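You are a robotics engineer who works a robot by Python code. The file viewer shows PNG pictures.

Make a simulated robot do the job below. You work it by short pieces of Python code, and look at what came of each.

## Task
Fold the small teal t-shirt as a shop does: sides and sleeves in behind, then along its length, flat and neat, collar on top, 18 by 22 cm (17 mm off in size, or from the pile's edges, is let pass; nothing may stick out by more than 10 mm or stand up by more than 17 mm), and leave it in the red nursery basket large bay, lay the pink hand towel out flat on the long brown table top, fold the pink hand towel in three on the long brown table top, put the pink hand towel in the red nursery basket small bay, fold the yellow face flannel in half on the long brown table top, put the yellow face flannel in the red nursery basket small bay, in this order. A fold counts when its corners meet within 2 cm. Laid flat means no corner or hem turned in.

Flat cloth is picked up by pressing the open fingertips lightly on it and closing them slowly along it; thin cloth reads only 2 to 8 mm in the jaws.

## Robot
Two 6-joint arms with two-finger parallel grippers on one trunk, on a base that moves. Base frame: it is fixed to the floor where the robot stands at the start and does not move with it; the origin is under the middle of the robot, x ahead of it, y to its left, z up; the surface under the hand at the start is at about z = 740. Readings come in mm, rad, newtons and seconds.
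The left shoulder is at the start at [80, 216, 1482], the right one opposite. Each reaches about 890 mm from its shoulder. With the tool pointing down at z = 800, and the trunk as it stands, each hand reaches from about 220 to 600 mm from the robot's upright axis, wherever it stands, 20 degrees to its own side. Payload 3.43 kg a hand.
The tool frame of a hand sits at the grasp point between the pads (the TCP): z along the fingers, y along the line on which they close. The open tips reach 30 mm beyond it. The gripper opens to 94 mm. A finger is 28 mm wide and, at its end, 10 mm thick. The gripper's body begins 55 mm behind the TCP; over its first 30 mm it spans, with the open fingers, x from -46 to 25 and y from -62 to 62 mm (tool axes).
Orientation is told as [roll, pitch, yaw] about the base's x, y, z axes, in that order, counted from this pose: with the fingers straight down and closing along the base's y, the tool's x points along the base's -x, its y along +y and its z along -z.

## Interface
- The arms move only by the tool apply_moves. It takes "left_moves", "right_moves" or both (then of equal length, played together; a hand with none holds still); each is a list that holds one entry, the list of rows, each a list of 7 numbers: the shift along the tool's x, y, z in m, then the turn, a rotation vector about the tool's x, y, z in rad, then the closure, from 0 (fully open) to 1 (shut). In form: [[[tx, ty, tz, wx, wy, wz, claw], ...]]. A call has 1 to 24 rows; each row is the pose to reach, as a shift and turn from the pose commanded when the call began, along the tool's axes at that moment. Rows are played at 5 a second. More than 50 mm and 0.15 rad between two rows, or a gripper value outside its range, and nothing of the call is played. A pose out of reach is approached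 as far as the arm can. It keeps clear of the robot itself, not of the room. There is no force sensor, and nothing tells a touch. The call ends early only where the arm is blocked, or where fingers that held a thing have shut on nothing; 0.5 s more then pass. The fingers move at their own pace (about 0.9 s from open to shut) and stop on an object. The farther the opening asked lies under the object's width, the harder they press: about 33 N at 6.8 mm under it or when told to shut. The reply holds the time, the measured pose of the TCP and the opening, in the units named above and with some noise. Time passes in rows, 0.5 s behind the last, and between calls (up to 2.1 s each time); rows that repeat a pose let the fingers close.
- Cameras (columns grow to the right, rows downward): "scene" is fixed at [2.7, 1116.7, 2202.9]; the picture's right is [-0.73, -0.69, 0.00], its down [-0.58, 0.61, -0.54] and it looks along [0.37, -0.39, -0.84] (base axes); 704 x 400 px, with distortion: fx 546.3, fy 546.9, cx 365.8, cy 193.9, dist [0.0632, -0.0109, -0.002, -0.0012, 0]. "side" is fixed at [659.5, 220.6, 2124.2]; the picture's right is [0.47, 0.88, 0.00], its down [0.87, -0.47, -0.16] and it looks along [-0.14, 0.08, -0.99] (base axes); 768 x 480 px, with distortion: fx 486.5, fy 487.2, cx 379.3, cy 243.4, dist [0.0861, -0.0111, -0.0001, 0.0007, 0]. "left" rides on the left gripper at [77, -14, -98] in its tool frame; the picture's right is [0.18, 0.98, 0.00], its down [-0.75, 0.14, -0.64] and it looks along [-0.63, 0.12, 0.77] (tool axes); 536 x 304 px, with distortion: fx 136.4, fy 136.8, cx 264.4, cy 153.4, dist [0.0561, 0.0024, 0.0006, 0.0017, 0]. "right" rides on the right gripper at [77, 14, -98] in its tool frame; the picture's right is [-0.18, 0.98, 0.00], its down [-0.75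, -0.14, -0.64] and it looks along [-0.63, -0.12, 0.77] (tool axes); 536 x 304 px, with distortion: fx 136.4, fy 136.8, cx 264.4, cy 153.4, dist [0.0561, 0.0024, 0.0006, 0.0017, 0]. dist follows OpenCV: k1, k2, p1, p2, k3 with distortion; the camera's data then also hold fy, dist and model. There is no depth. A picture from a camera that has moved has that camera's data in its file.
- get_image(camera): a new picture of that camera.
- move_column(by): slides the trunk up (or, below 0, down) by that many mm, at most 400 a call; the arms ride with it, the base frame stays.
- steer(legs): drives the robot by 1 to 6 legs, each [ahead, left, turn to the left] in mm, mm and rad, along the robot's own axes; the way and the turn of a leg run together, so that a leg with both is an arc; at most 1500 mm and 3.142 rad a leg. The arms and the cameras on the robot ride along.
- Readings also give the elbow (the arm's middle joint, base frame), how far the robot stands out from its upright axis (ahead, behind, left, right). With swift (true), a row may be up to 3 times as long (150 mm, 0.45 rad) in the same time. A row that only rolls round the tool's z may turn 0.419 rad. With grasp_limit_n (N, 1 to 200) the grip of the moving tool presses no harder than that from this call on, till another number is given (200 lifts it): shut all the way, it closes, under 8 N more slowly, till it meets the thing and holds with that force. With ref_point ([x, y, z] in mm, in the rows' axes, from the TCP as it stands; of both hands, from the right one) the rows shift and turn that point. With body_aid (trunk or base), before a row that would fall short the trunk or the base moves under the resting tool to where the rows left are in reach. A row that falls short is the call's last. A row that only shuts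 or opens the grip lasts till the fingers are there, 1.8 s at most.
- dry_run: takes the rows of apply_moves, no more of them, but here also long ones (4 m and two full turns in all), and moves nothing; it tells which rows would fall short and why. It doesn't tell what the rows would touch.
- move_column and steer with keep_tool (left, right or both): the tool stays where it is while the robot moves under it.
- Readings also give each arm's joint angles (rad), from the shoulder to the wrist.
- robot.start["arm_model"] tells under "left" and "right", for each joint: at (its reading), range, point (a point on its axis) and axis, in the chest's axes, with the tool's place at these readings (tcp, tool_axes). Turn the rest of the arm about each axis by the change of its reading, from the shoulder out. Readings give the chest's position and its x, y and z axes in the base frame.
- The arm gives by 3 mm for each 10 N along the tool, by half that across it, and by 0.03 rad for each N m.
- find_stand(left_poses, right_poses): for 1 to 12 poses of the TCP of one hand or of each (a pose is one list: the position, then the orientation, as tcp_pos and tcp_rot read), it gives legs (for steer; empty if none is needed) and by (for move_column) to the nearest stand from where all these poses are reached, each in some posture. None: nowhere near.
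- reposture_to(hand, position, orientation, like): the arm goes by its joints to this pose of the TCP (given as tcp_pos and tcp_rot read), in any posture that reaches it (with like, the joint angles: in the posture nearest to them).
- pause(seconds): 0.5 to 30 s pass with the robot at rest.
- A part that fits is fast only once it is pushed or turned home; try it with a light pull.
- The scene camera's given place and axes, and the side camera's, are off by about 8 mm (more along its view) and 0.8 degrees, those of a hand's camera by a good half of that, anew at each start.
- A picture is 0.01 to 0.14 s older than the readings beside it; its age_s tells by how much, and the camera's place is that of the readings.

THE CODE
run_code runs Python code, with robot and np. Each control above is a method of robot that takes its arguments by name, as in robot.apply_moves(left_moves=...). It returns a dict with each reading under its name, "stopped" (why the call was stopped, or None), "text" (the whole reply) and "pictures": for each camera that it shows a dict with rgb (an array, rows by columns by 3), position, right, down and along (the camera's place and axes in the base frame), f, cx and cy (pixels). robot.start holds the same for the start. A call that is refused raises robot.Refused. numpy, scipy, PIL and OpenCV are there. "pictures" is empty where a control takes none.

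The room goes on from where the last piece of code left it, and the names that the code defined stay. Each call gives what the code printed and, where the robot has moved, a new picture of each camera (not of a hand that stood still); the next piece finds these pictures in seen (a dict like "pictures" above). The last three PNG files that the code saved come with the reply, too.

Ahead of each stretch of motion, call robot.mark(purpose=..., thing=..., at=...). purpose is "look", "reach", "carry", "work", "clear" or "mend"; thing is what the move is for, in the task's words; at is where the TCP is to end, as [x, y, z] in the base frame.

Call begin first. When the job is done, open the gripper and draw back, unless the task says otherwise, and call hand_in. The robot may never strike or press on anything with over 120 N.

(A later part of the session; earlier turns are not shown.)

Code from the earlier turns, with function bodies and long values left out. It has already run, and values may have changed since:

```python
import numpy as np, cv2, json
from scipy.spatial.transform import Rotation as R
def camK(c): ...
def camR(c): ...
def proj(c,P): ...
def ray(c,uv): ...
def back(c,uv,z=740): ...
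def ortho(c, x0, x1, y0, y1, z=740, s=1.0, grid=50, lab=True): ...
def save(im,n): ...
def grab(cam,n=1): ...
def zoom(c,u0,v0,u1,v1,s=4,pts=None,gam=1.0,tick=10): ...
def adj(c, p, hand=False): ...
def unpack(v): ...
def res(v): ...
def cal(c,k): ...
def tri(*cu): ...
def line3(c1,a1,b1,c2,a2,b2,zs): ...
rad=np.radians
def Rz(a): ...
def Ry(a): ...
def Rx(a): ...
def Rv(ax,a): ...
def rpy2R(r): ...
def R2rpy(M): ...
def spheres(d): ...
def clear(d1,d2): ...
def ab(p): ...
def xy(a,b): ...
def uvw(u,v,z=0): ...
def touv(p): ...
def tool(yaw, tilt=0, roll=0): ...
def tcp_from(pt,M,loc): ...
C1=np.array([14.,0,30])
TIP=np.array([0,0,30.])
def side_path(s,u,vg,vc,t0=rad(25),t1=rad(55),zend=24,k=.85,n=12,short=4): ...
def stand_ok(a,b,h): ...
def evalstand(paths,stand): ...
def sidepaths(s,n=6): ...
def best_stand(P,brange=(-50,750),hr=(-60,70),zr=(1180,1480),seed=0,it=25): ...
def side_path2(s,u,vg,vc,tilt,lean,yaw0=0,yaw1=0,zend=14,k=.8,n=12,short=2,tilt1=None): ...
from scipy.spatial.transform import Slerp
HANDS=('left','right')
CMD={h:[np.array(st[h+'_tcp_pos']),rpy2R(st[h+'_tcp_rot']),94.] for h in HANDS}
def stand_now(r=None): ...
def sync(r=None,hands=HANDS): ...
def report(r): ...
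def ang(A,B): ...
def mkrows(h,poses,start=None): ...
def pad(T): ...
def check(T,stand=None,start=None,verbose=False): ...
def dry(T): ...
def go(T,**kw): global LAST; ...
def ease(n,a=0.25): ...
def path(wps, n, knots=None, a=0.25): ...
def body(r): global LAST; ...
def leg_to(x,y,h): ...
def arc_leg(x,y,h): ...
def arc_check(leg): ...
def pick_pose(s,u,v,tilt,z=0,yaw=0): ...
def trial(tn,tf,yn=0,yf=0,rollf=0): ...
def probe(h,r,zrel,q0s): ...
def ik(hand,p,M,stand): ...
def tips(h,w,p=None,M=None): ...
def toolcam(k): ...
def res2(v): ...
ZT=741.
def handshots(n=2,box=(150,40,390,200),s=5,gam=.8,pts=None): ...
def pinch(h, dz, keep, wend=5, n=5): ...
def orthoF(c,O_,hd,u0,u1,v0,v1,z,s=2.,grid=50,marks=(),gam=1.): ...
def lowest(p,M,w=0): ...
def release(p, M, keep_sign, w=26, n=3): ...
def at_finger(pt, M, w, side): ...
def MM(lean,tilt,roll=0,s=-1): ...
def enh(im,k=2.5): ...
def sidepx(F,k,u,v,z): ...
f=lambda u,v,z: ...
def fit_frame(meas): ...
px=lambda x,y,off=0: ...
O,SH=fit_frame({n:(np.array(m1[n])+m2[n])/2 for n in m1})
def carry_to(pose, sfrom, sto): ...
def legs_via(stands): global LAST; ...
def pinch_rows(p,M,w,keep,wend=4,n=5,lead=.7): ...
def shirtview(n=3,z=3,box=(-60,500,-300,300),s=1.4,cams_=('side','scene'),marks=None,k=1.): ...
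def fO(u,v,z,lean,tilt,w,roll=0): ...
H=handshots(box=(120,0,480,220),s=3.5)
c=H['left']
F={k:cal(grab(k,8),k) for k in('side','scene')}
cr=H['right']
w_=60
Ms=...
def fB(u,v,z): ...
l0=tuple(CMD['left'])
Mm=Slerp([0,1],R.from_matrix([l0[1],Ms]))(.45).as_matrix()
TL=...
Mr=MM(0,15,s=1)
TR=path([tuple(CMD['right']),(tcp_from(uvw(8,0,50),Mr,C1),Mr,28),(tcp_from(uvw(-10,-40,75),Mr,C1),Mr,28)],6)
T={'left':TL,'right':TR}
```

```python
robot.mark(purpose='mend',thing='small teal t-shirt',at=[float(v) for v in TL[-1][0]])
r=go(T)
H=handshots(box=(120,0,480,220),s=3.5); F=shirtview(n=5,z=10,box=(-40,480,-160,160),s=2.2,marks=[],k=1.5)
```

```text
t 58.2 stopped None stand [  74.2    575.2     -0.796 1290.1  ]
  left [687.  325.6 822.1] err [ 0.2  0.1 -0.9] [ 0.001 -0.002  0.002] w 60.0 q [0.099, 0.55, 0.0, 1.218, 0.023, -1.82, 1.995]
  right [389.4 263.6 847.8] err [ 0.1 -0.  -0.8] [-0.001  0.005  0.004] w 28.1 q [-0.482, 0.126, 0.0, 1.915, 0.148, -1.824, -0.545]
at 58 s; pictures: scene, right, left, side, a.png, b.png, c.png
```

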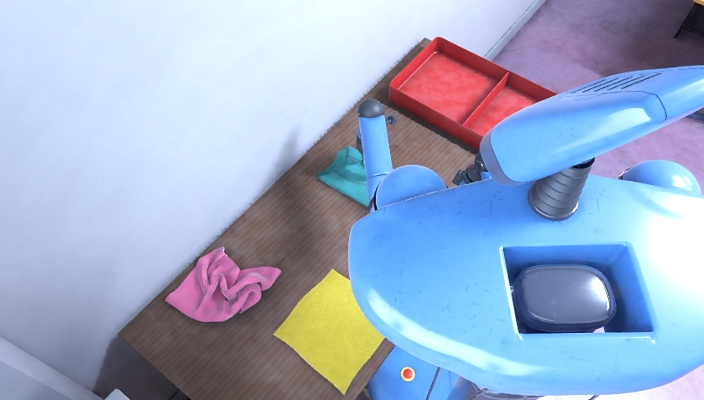

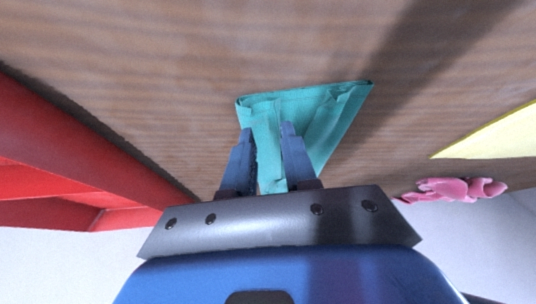

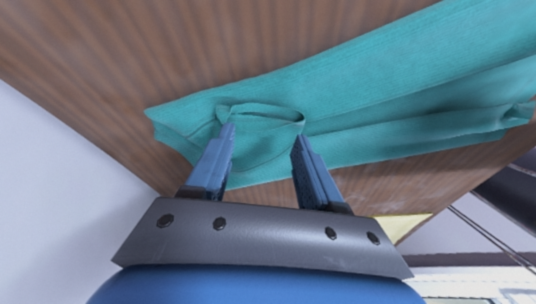

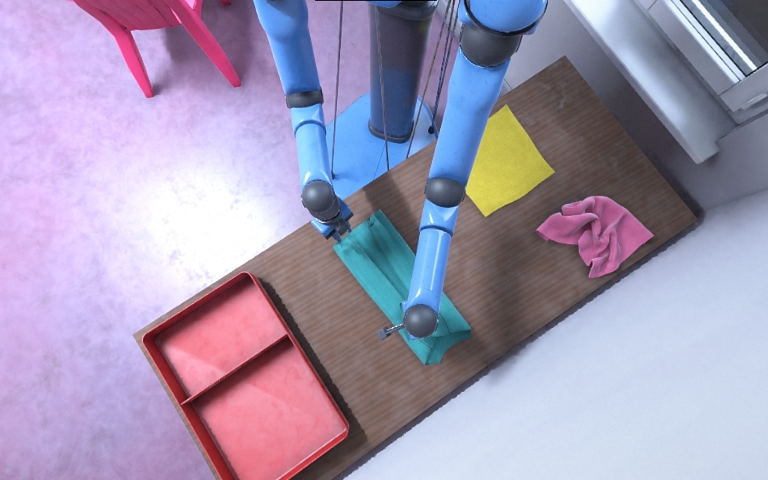

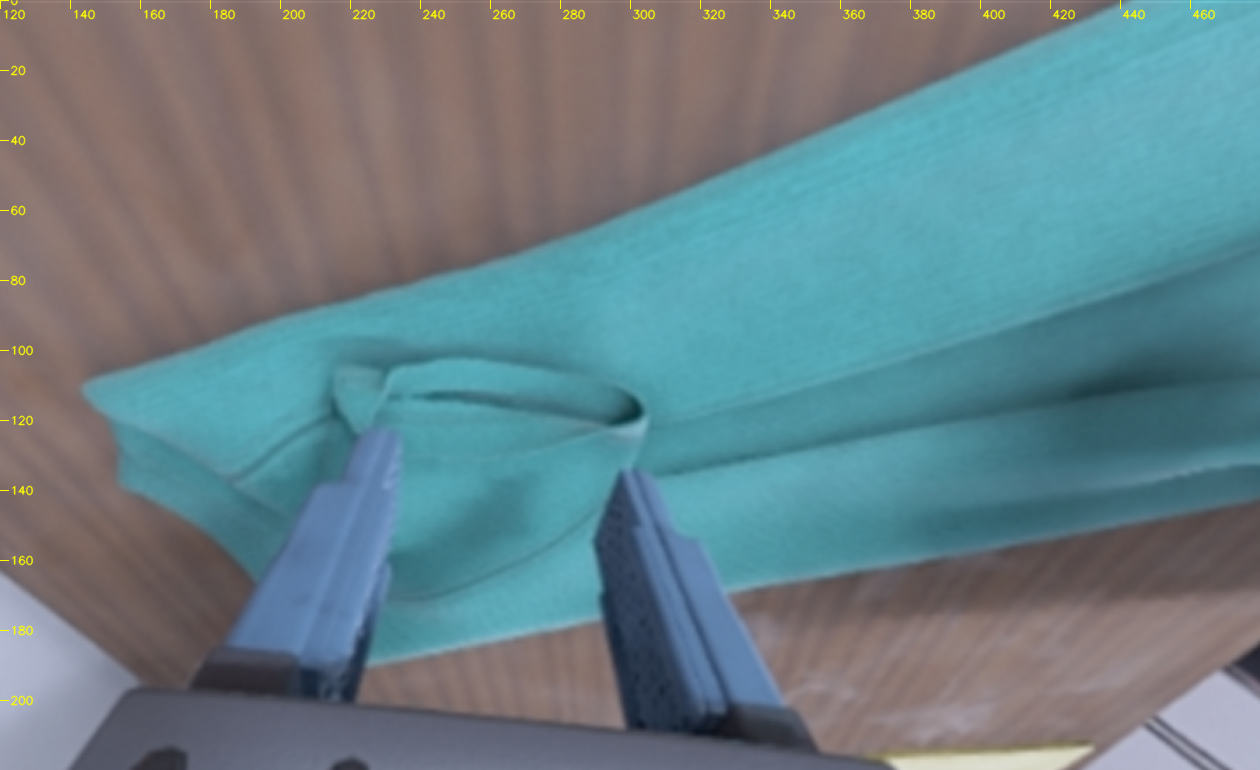

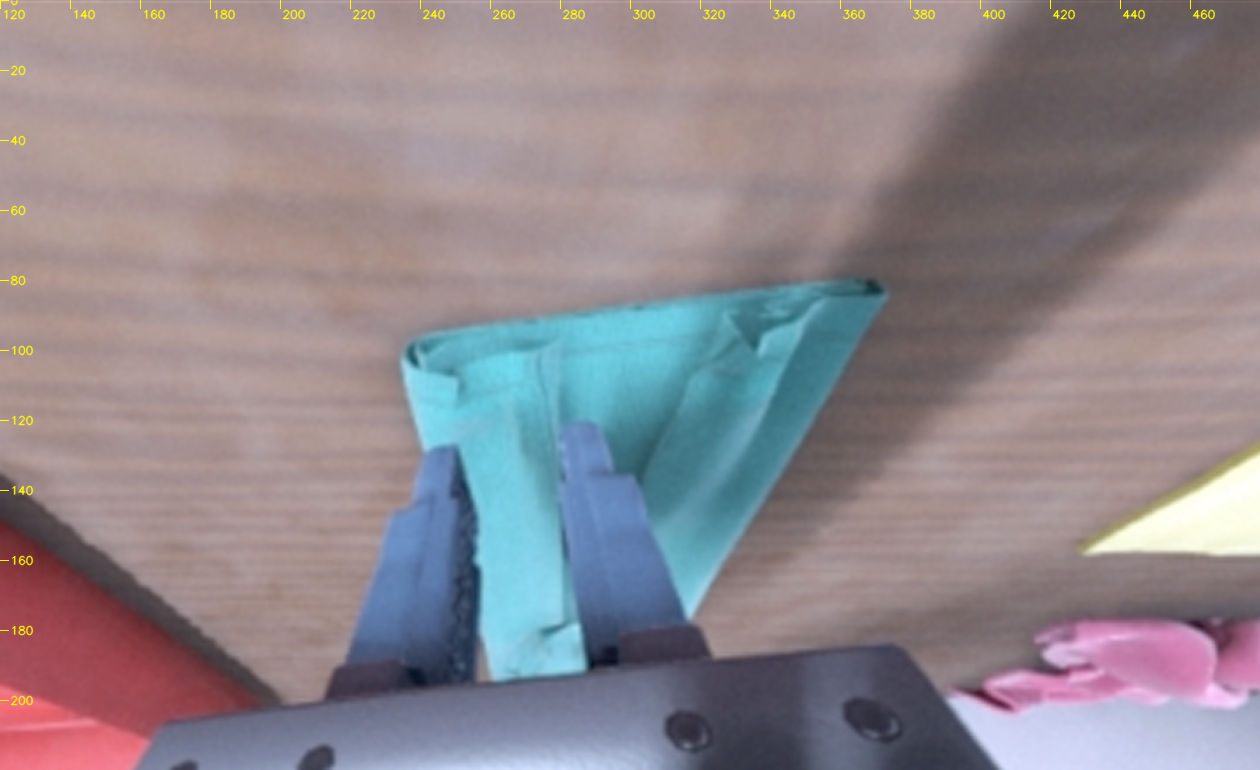

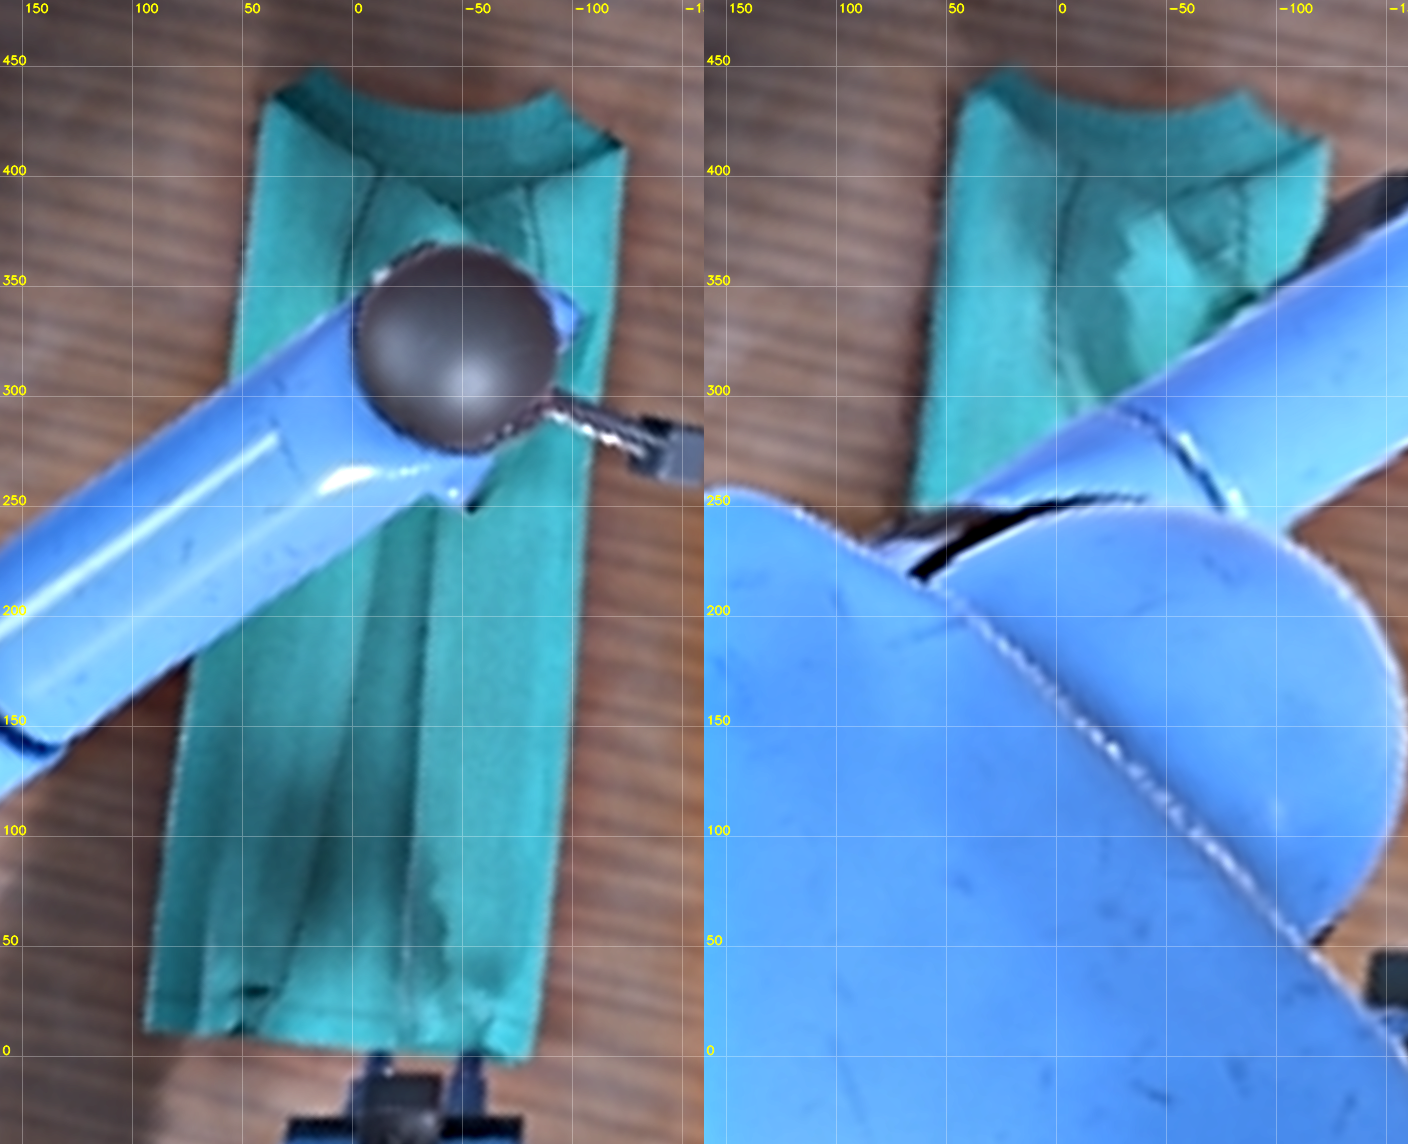

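```python
def tealmask(im):
    f=im.astype(float); return (f[...,1]-f[...,0])/(f[...,1]+f[...,0]+1)
def edges(c,us,z,vr=(-160,160),maskf=None):
    out=[]
    for u in us:
        im=orthoF(c,O,SH,u-3,u+3,vr[0],vr[1],ZT+z,s=2,grid=0).astype(float).mean(0)
        m=im[:,1]-im[:,0]; v=vr[1]-np.arange(len(m))/2
        ins=np.where(m>0.5*(np.percentile(m,80)+np.percentile(m,10)))[0]
        out.append((u,v[ins[0]],v[ins[-1]],v[ins[0]]-v[ins[-1]]))
    return np.array(out)
E=edges(F['side'],[20,60,100,140,385,400],7); print(E)
mid=(E[:,1]+E[:,2])/2; k_,b_=np.polyfit(E[:,0],mid,1); print(np.degrees(np.arctan(k_)),b_)
O=uvw(4.5,b_+4.5*k_)[:2]; SH=SH+np.arctan(k_); VH=Rz(SH)[:,1]; UH=Rz(SH)[:,0]; print(O,np.degrees(SH))
Msp=tool(SH,rad(22)); w0,w1=62,86
def sp(z,w): return (tcp_from(uvw(378,0,z),Msp,C1),Msp,w)
TL=path([tuple(CMD['left']),sp(40,w0),sp(3.5,w0)],12,a=.3,knots=[0,.72,1])+[sp(3.5,w) for w in(68,74,80,86,86)]+path([sp(3.5,w1),sp(45,w1)],3)
T={'left':TL}; check(T); dry(T); print([float(lowest(*x)[1]) for x in TL])
F=shirtview(n=5,z=7,box=(-40,480,-160,160),s=2.2,marks=[(378,36),(378,-36)],k=1.3)
```

```text
[[  20.    92.   -84.5  176.5]
 [  60.    89.5  -89.5  179. ]
 [ 100.    85.5  -94.5  180. ]
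 [ 140.   160.   -98.5  258.5]
 [ 385.    46.5 -122.   168.5]
 [ 400.    45.  -123.5  168.5]]
-7.270903812782558 15.663907883242482
[382.525 319.015] 8.706842090323205
rows 20 margin {'left': 0.19, 'right': 0.19} clear 161 step 17.1 0.168
every row is in reach
[50.0, 50.3, 50.0, 47.9, 45.9, 43.9, 42.1, 40.3, 34.4, 21.2, 10.0, 3.5, 3.5, 3.5, 3.5, 3.5, 3.5, 16.9, 31.6, 45.0]
at 58 s; pictures: scene, side, c.png
```

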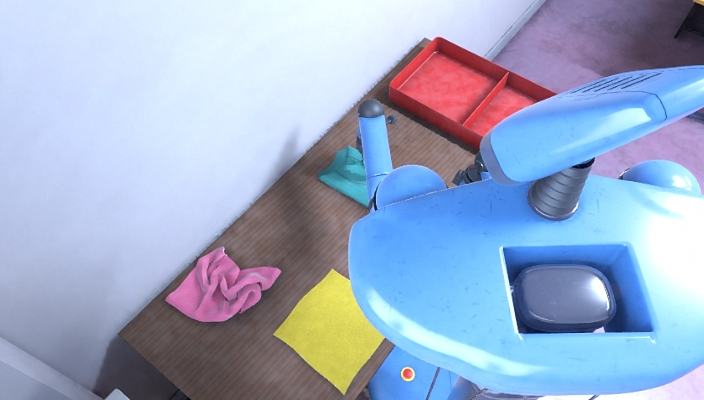

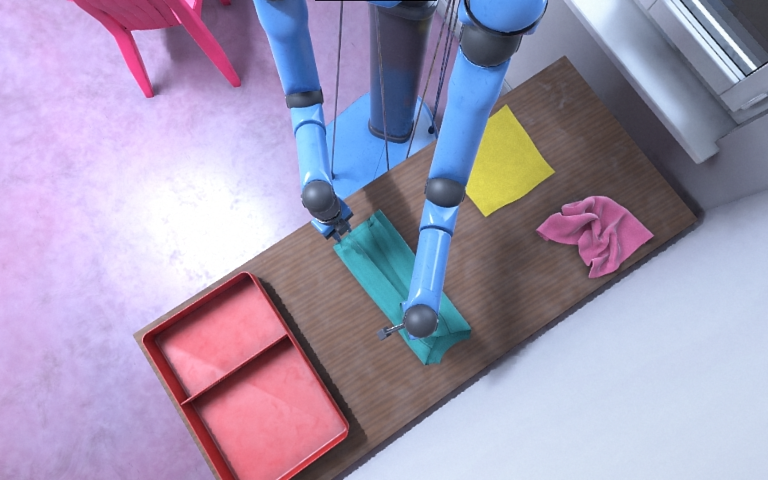

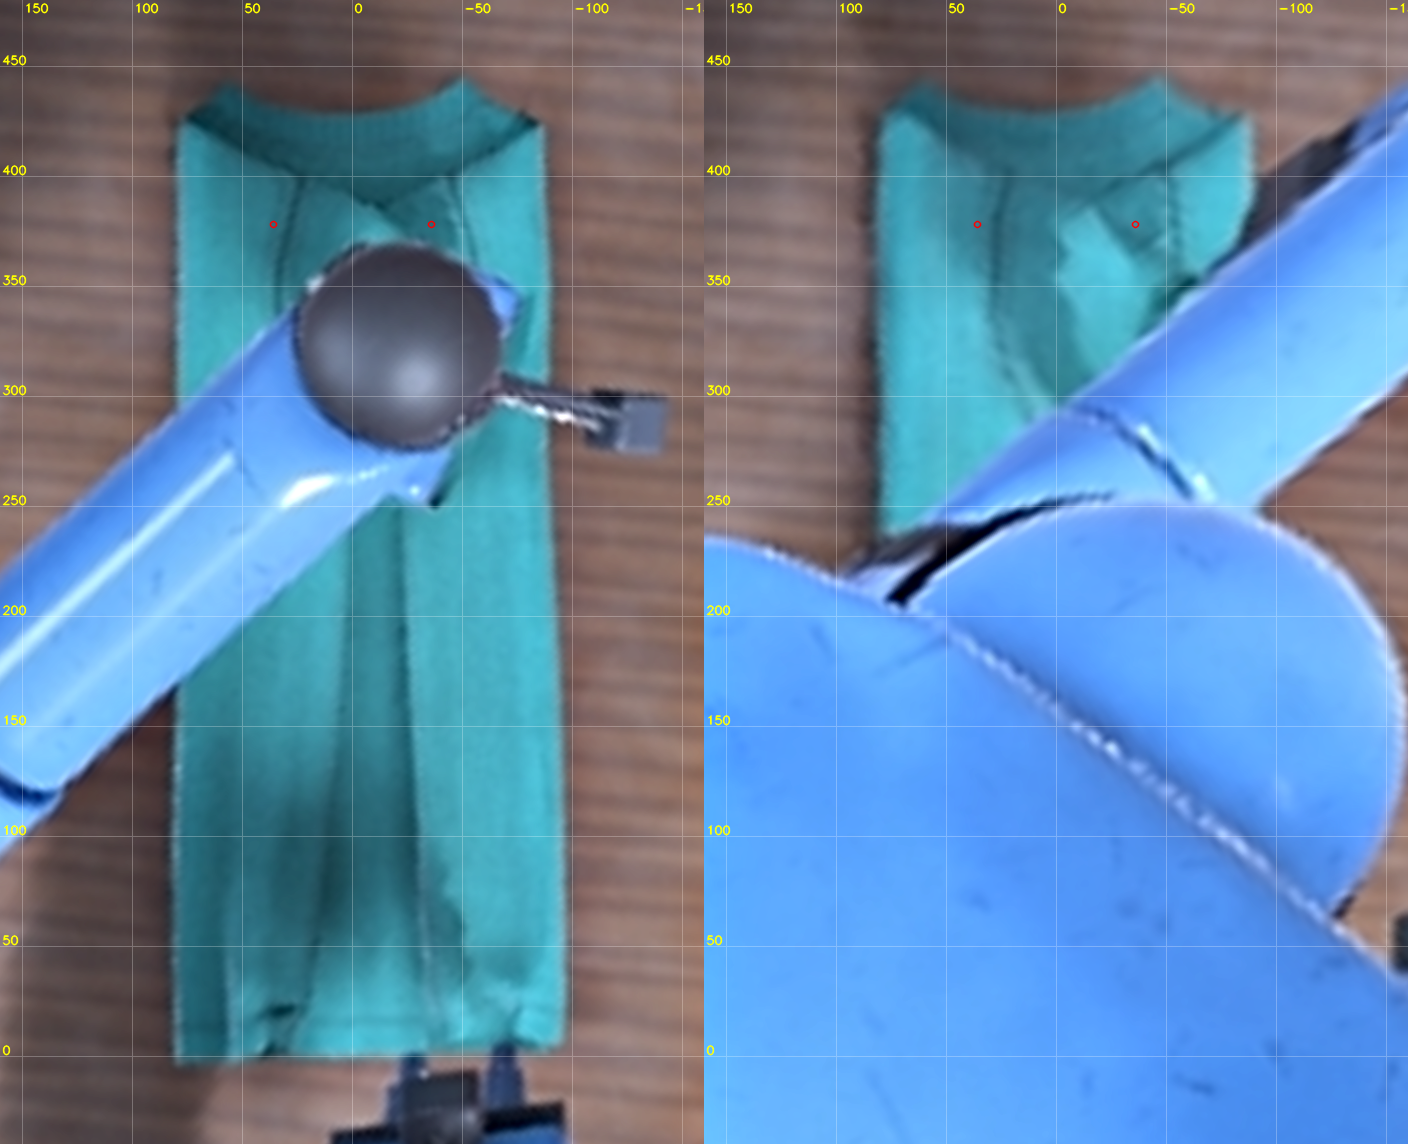

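```python
E=edges(F['side'],[20,60,100,385,400],7); print(E)
mid=(E[:,1]+E[:,2])/2; k_,b_=np.polyfit(E[:,0],mid,1)
O=uvw(0,b_)[:2]; SH=SH+np.arctan(k_); VH=Rz(SH)[:,1]; UH=Rz(SH)[:,0]; print(O,np.degrees(SH))
Msp=tool(SH,rad(22)); w0,w1=66,86
def sp(z,w): return (tcp_from(uvw(379,0,z),Msp,C1),Msp,w)
TL=path([tuple(CMD['left']),sp(36,w0),sp(3.5,w0)],14,a=.3,knots=[0,.78,1])+[sp(3.5,w) for w in(71,76,81,86,86,86)]+path([sp(3.5,w1),sp(45,w1)],3)
T={'left':TL}; check(T)
robot.mark(purpose='work',thing='small teal t-shirt',at=[float(v) for v in TL[-1][0]])
r=go(T)
c=cal(grab('left',3),'left'); save(zoom(c,60,0,480,200,3.5),'a.png')
F=shirtview(n=5,z=7,box=(-40,480,-160,160),s=2.2,marks=[],k=1.3)
print(edges(F['side'],[20,60,100,400,410],7))
```

```text
[[ 20.   78.5 -96.  174.5]
 [ 60.   81.  -97.  178. ]
 [100.  160.  -97.  257. ]
 [385.   79.5 -88.5 168. ]
 [400.   80.  -88.  168. ]]
[381.896 323.118] 7.845763745749689
rows 23 margin {'left': 0.19, 'right': 0.19} clear 161 step 14.6 0.134
t 63.6 stopped None stand [  74.2    575.2     -0.796 1290.1  ]
  left [758.9 374.8 818. ] err [-0.2 -0.3 -1.1] [ 0.004 -0.002  0.001] w 86.5 q [0.143, 0.428, 0.0, 1.361, -0.274, -1.515, 0.77]
  right [389.4 263.5 847.8] err [ 0.1 -0.1 -0.8] [-0.001  0.005  0.004] w 28.1 q [-0.482, 0.126, 0.0, 1.915, 0.148, -1.824, -0.545]
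[[  20.    74.5 -100.   174.5]
 [  60.    78.  -100.   178. ]
 [ 100.    79.5  -99.5  179. ]
 [ 400.    83.5  -87.   170.5]
 [ 410.    83.5  -86.   169.5]]
at 64 s; pictures: scene, left, side, a.png, c.png
```

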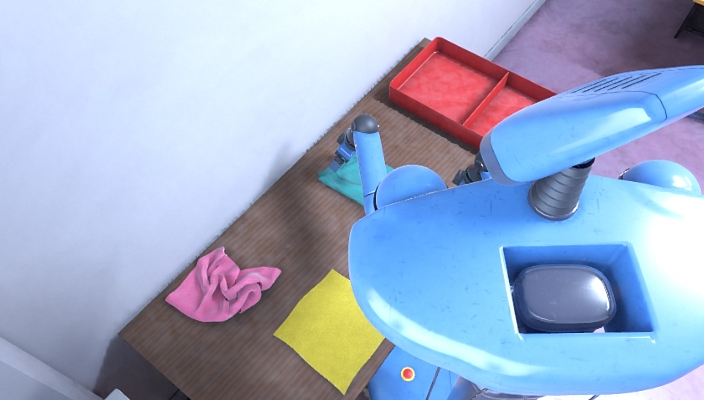

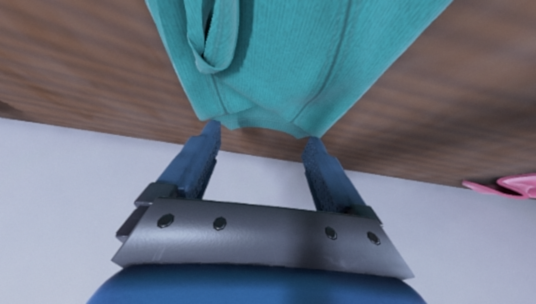

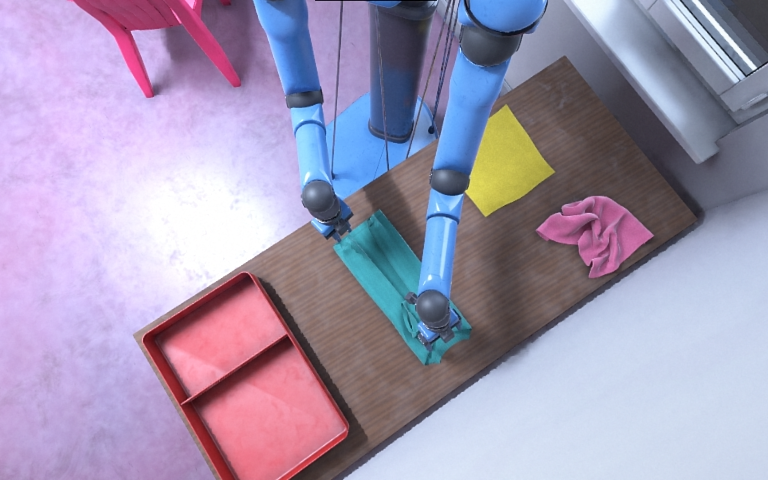

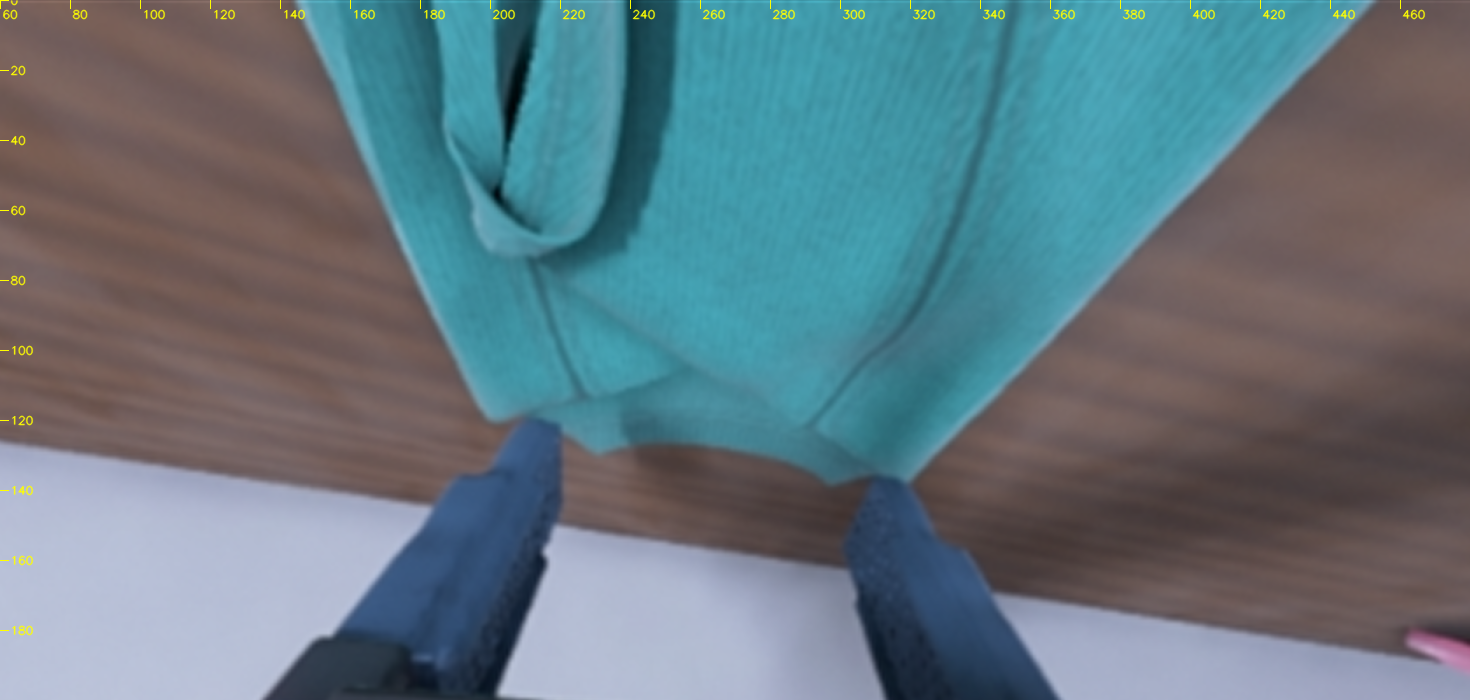

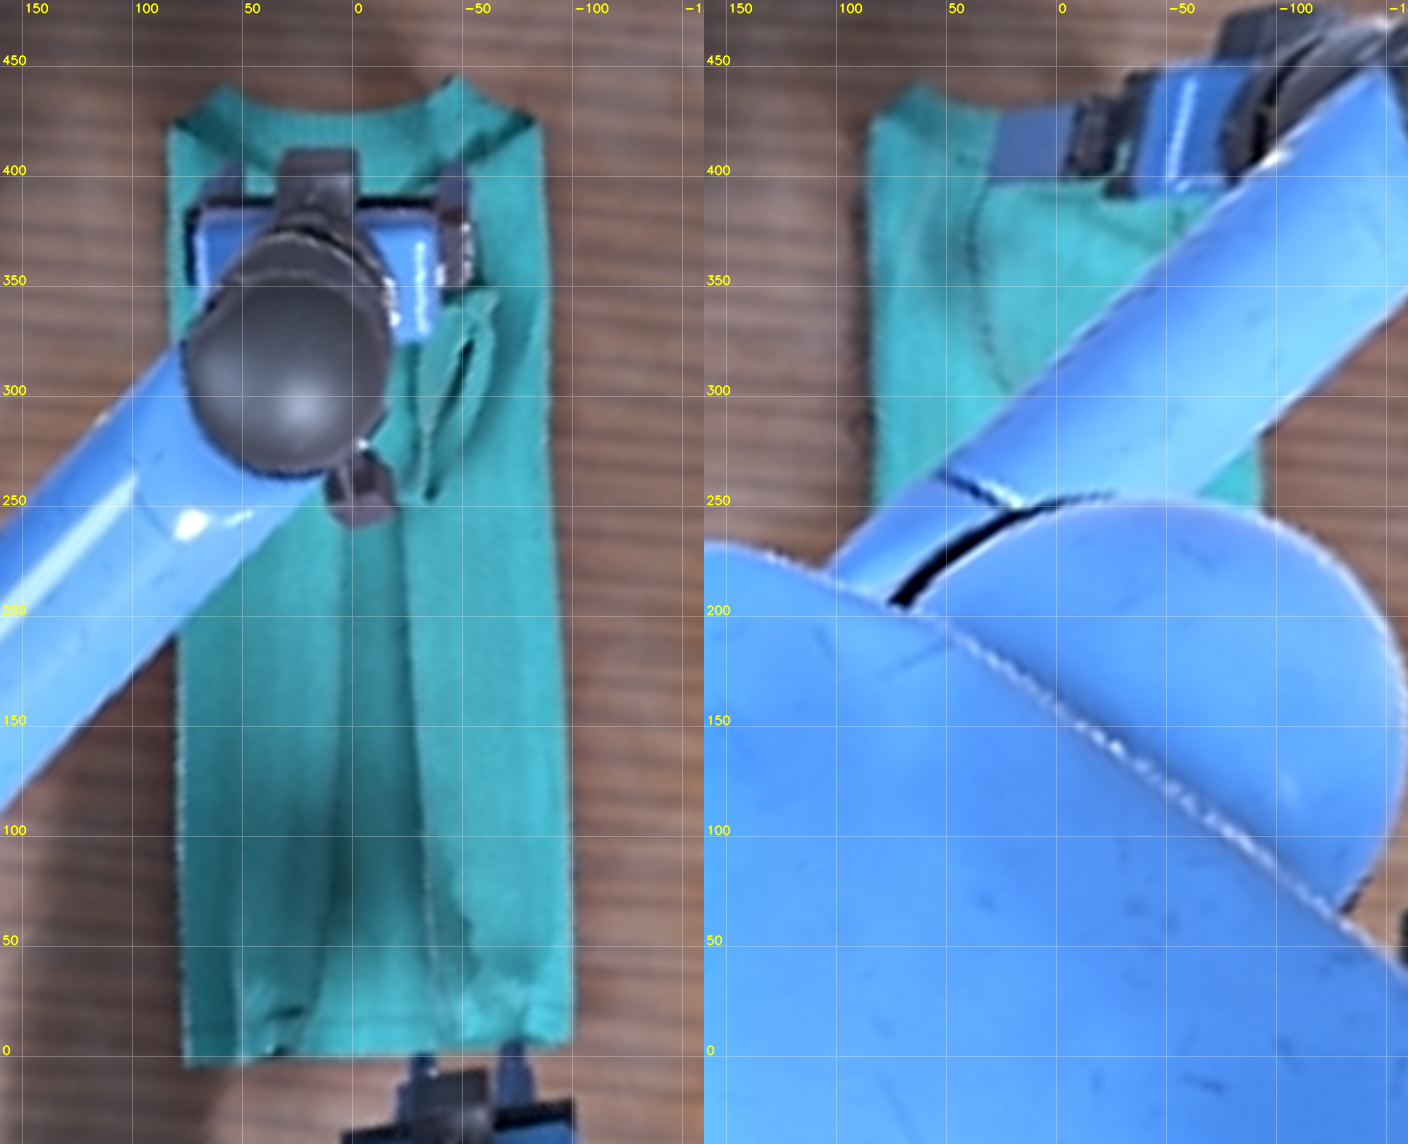

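```python
E=edges(F['side'],[20,60,100,400,410],7); assert E[:,3].max()<190
mid=(E[:,1]+E[:,2])/2; k_,b_=np.polyfit(E[:,0],mid,1)
O=uvw(0,b_)[:2]; SH=SH+np.arctan(k_); VH=Rz(SH)[:,1]; UH=Rz(SH)[:,0]; print(O,np.degrees(SH),ab(O))
def HM(s,out,back_=0,hd=None):
    # closing along u; s=+1 left hand (camera to +v); out: lean outward; back_: lean of the wrist towards -u
    hd=SH if hd is None else hd
    return Rz(hd)@Ry(-rad(back_))@tool(-s*np.pi/2,rad(out))
def hem_path(s,u0=36,u1=408,vg=74,out=15,bmid=25,bend=0,k=.88,zend=24,n=16):
    r=(u1-u0)/2; o=[]
    for f in np.linspace(0,1,n+1):
        ph=np.pi*f; M=HM(s,out,bmid*np.sin(ph)**1.0+bend*f)
        o.append((tcp_from(uvw(u0+r-r*np.cos(ph),s*vg,k*r*np.sin(ph)*(1-.12*f)+zend*f*f),M,C1),M))
    return o
def stand_ok(a,b,h,zs=1290):
    p=xy(a,b); B=Rz(h)[:2,:2]; fr=(720-300)/(zs-80-300)
    cords=np.array([[227,110],[228,121],[150,-155],[150,-155],[-150,167]])*(1-fr)+fr*np.array([[-23,123],[3,-36],[0,-120],[0,-40],[0,120]])
    return 322.5-ab(p+cords@B.T)[:,0].max()
for out,bmid,bend in((15,25,0),(15,32,5),(20,32,0),(15,35,-8)):
    P={h:[(tcp_from(uvw(23,s_*74,0),HM(s_,out),C1),HM(s_,out))]+hem_path(s_,out=out,bmid=bmid,bend=bend,n=8)+[(tcp_from(uvw(462,s_*74,22),HM(s_,out,22),C1),HM(s_,out,22))] for h,s_ in(('left',1),('right',-1))}
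    print(out,bmid,bend,best_stand(P,brange=(230,330),hr=(0,15),zr=(1180,1340),it=15))
```

```text
[383.667 310.266] 9.472655162435084 [412.916 270.122]
15 25 0 (np.float64(38.2), array([ 172.,  247.,   10., 1304.]), array([ 0.13, 53.08]))
15 32 5 (np.float64(51.2), array([ 170.,  256.,    9., 1326.]), array([ 0.17, 53.08]))
20 32 0 (np.float64(37.0), array([ 175.,  245.,   10., 1313.]), array([ 0.12, 80.3 ]))
15 35 -8 (np.float64(10.9), array([ 174.,  267.,    9., 1278.]), array([ 0.04, 53.08]))
at 64 s; pictures: none, as the robot has not moved
```

```python
S3=(*xy(162,260),rad(8.5),1290.)
P={h:[(tcp_from(uvw(23,s_*74,0),HM(s_,15),C1),HM(s_,15))]+hem_path(s_,out=15,bmid=32,bend=5,n=8)+[(tcp_from(uvw(462,s_*74,22),HM(s_,15,22),C1),HM(s_,15,22))] for h,s_ in(('left',1),('right',-1))}
print(np.round(evalstand(P,S3),2),stand_ok(162,260,rad(8.5)))
now=stand_now()
hov={h:(tcp_from(uvw(20,s_*76,62),HM(s_,15,8),C1),HM(s_,15,8),30) for h,s_ in(('left',1),('right',-1))}
tl=carry_to(hov['left'],S3,now); tr=carry_to(hov['right'],S3,now); print(ab(tl[0]),ab(tr[0]))
l0,r0=tuple(CMD['left']),tuple(CMD['right'])
def via(a,b,f,dp,w=None):
    return (a[0]*(1-f)+b[0]*f+np.asarray(dp,float),Slerp([0,1],R.from_matrix([a[1],b[1]]))(f).as_matrix(),a[2]*(1-f)+b[2]*f if w is None else w)
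T={'left':path([l0,via(l0,tl,.5,[10,60,15]),tl],23,a=.15),'right':path([r0,tr],12)}
check(T); dry(T); print([float(min(lowest(*x))) for x in T['left']])
legs,trace=legs_via([S3])
for t_ in trace[::4]: print(ab(np.array(t_[:2])).round(),ab(carry_to(tl,now,t_)[0]).round(),ab(carry_to(tr,now,t_)[0]).round())
```

```text
[ 0.09 53.08] 38.79892017570887
[350.878 400.264] [242.594 310.764]
rows 23 margin {'left': 0.14, 'right': 0.17} clear 57 step 23.6 0.118
every row is in reach
[46.2, 48.2, 51.0, 53.7, 56.1, 58.3, 60.1, 61.7, 62.9, 63.7, 64.0, 63.9, 63.8, 63.7, 63.6, 63.4, 63.1, 62.7, 62.1, 61.2, 60.2, 59.2, 58.6]
legs [[159.11, -275.37, 0.94]] cord clearance 35 a range 108.0 162.0
[126. 550.] [353. 396.] [249. 301.]
[112. 488.] [363. 379.] [279. 267.]
[109. 425.] [377. 365.] [315. 239.]
[118. 362.] [392. 354.] [355. 218.]
[139. 302.] [410. 345.] [399. 205.]
at 64 s; pictures: scene, side
```

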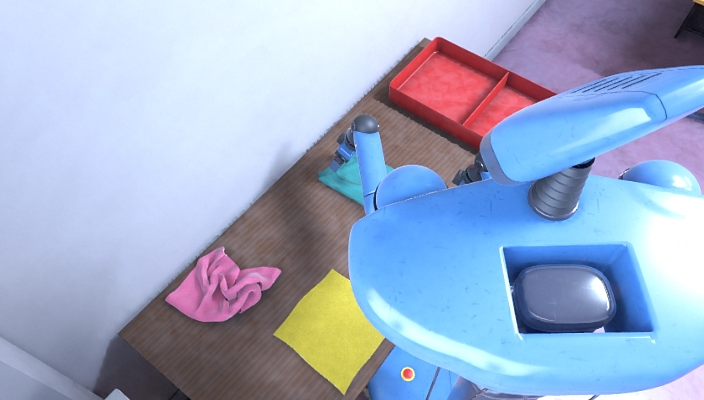

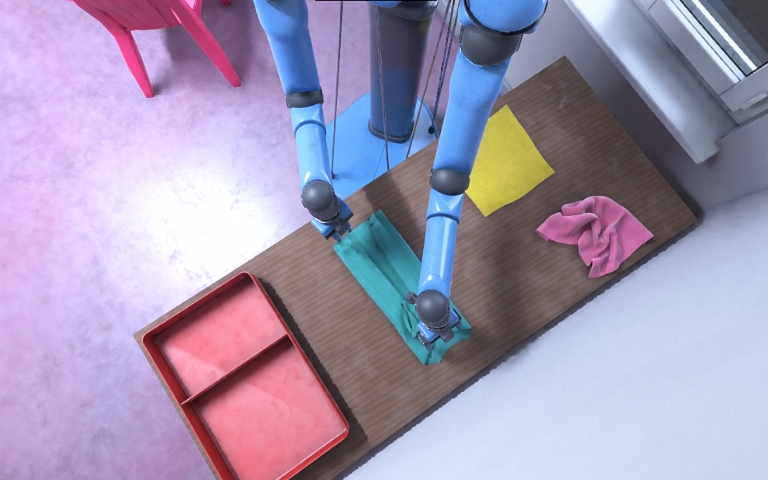

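```python
robot.mark(purpose='reach',thing='small teal t-shirt',at=[float(v) for v in hov['left'][0]])
r=go(T); assert not r['stopped']
Fc={k:cal(grab(k,4),k) for k in('side',)}
body(robot.steer(legs=legs))
H=handshots(box=(60,0,480,220),s=3.2)
F={k:cal(grab(k,4),k) for k in('side','scene')}
save(enh(np.hstack([orthoF(c_,O,SH,-40,480,-130,130,ZT+7,s=2.) for c_ in(Fc['side'],F['side'],F['scene'])]),1.3),'c.png')
```

```text
t 68.7 stopped None stand [  73.9    575.4     -0.796 1290.1  ]
  left [308.7 433.9 835. ] err [-0.2  0.4 -0.4] [-0.    -0.003  0.002] w 31.5 q [-0.545, -0.454, 0.0, 2.403, 0.147, -1.691, -0.991]
  right [210.1 333.2 835. ] err [-0.  -0.4 -0.4] [-0.002 -0.003  0.001] w 28.1 q [-0.508, -0.449, 0.0, 2.4, 0.166, -1.7, -1.058]
t 71.7 stopped None stand [ 135.2    280.8      0.166 1290.1  ]
  left [386.2 391.9 835.2] err [0. 0. 0.] [0. 0. 0.] w 31.5 q [-0.545, -0.454, 0.0, 2.403, 0.147, -1.691, -0.99]
  right [412.  253.8 835.1] err [0. 0. 0.] [0. 0. 0.] w 28.1 q [-0.508, -0.449, 0.0, 2.4, 0.166, -1.7, -1.058]
[134.0, 283.3, 0.167] [-622.0, 218.0]
at 72 s; pictures: scene, right, left, side, a.png, b.png, c.png
```

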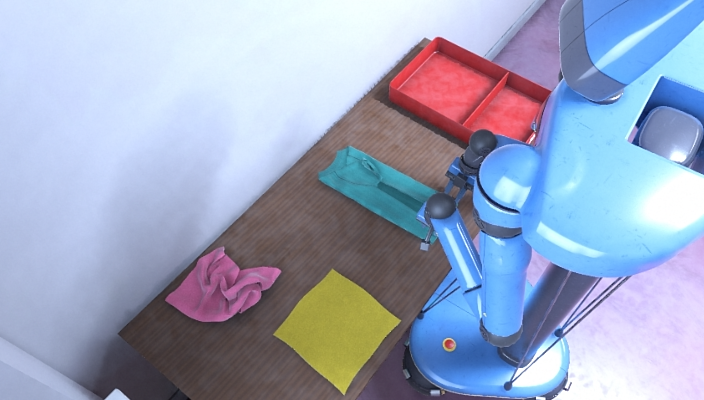

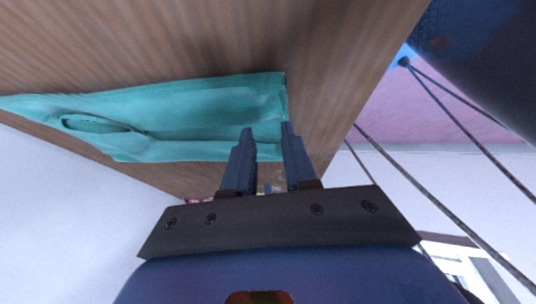

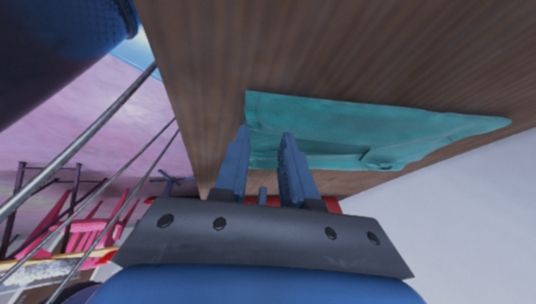

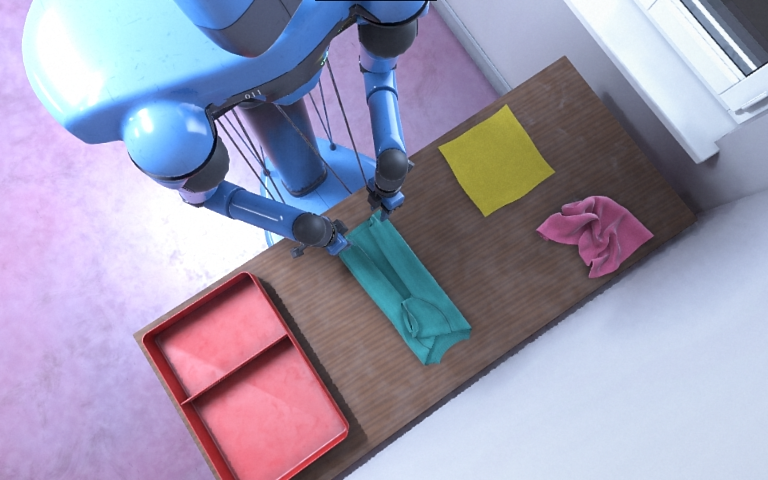

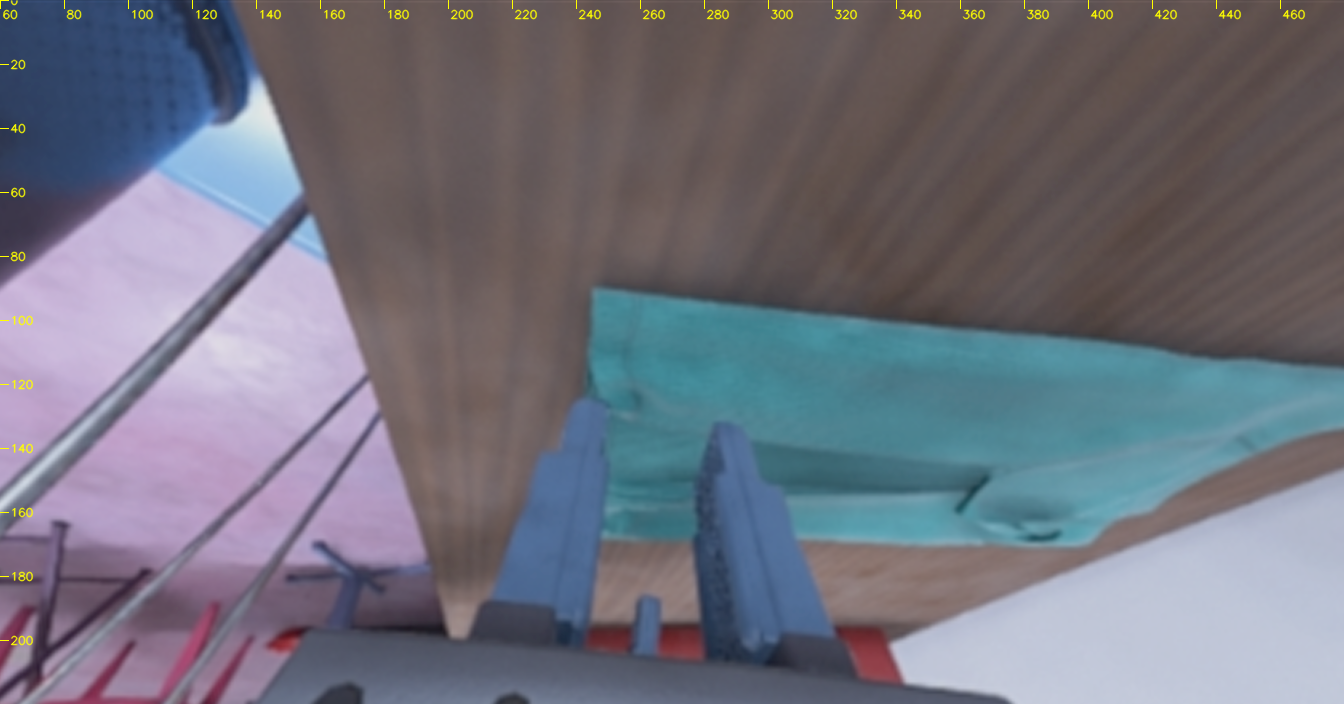

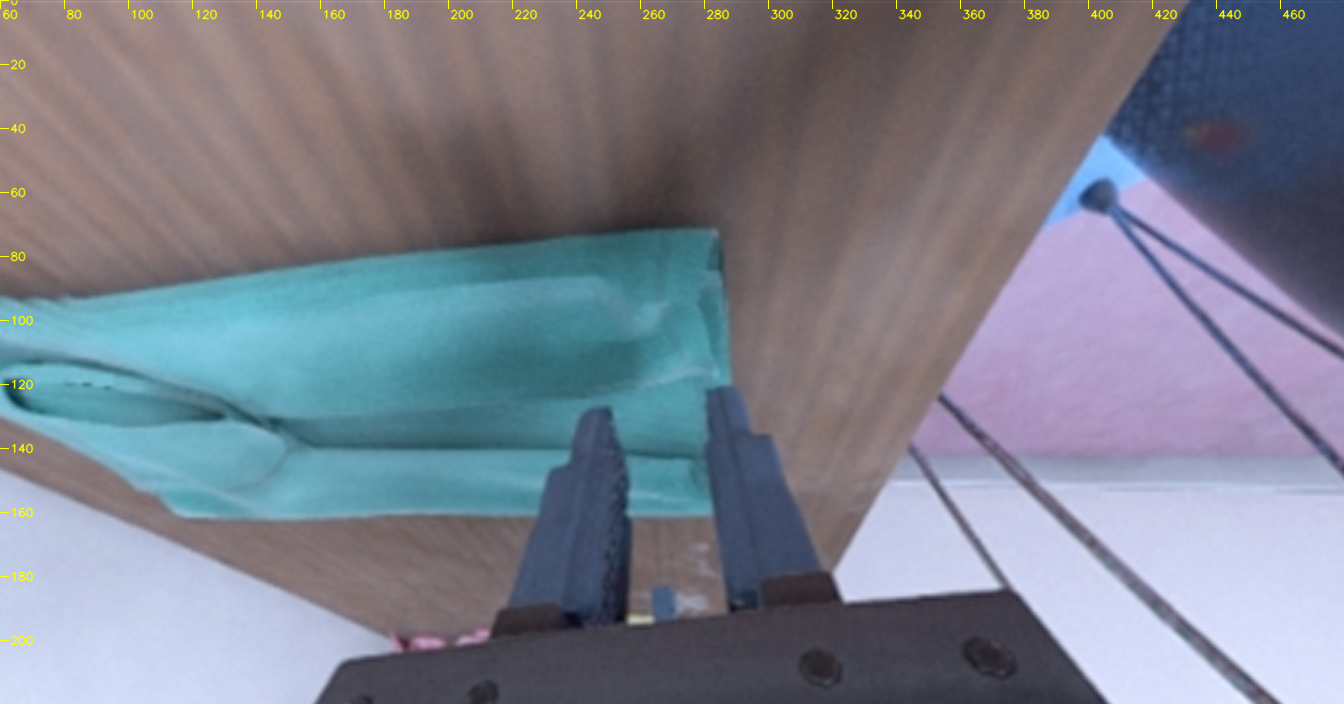

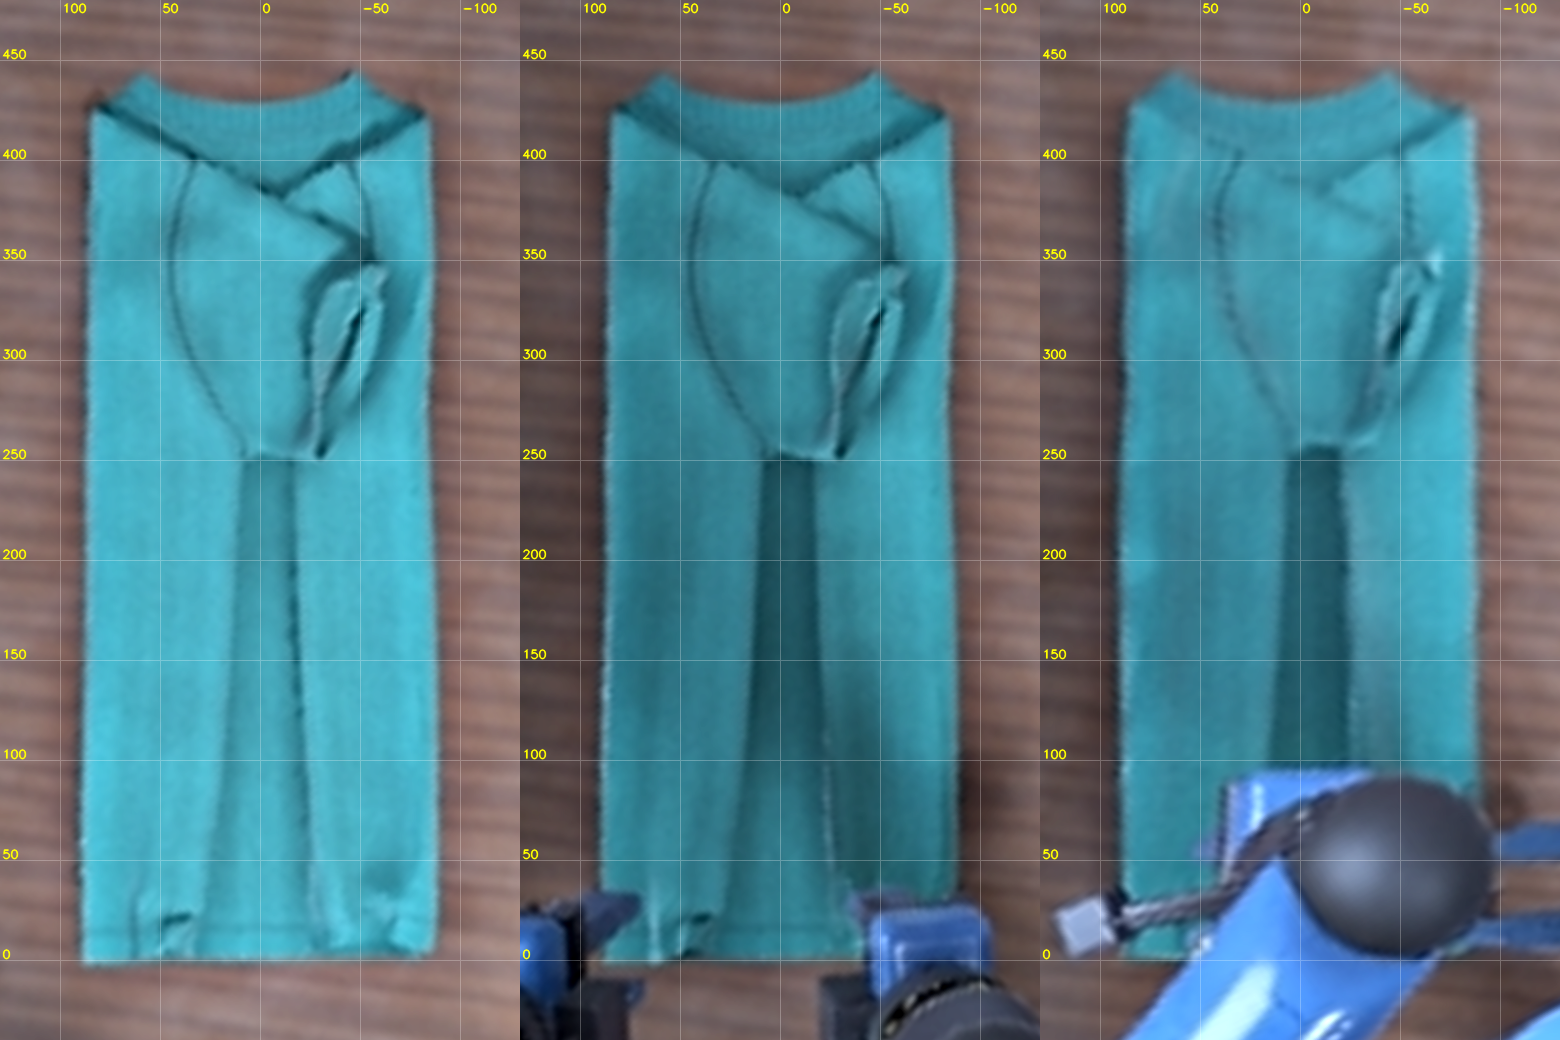

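```python
hl=touv(back(H['left'],(245.5,90),ZT+6))[0]; hr_=touv(back(H['right'],(284,71.5),ZT+6))[0]; print(hl,hr_)
for nm,uvR,uvS in(('cuff',(62,125),(345,-58)),('cuff2',(130,129),(252,-30))):
    x,e=tri((H['right'],uvR),(F['side'],sidepx(F,'side',*uvS,7))); print(nm,touv(x).round(),round(x[2]-ZT,1),e)
W={'left':31.5,'right':31.5}; SG={'left':1,'right':-1}; eu={'left':hl[0]+.5,'right':hr_[0]+1}
T={}
for h in HANDS:
    M=HM(SG[h],14); p=tcp_from(uvw(eu[h]+8+W[h]/2,SG[h]*74,-0.3),M,C1)
    T[h]=path([tuple(CMD[h]),(p+[0,0,24],M,W[h]),(p,M,W[h])],7,a=.45)+pinch_rows(p,M,W[h],UH,n=5,wend=6,lead=1.0)
check(T); dry(T)
Tarc={h:[(p,M,0) for p,M in hem_path(SG[h],u0=eu[h]+37,u1=408,out=14,bmid=32,bend=6,n=20)[1:]] for h in HANDS}
check(Tarc); dry(Tarc)
```

```text
[ 0.509 87.456] [  4.737 -84.598]
cuff [342. -54.] 29.9 [5.1, 5.1]
cuff2 [252. -31.] 23.8 [0.0, 0.0]
rows 14 margin {'left': 0.18, 'right': 0.18} clear 48 step 12.6 0.041
every row is in reach
rows 20 margin {'left': 0.1, 'right': 0.09} clear 48 step 44.1 0.09
every row is in reach
at 72 s; pictures: scene, side
```

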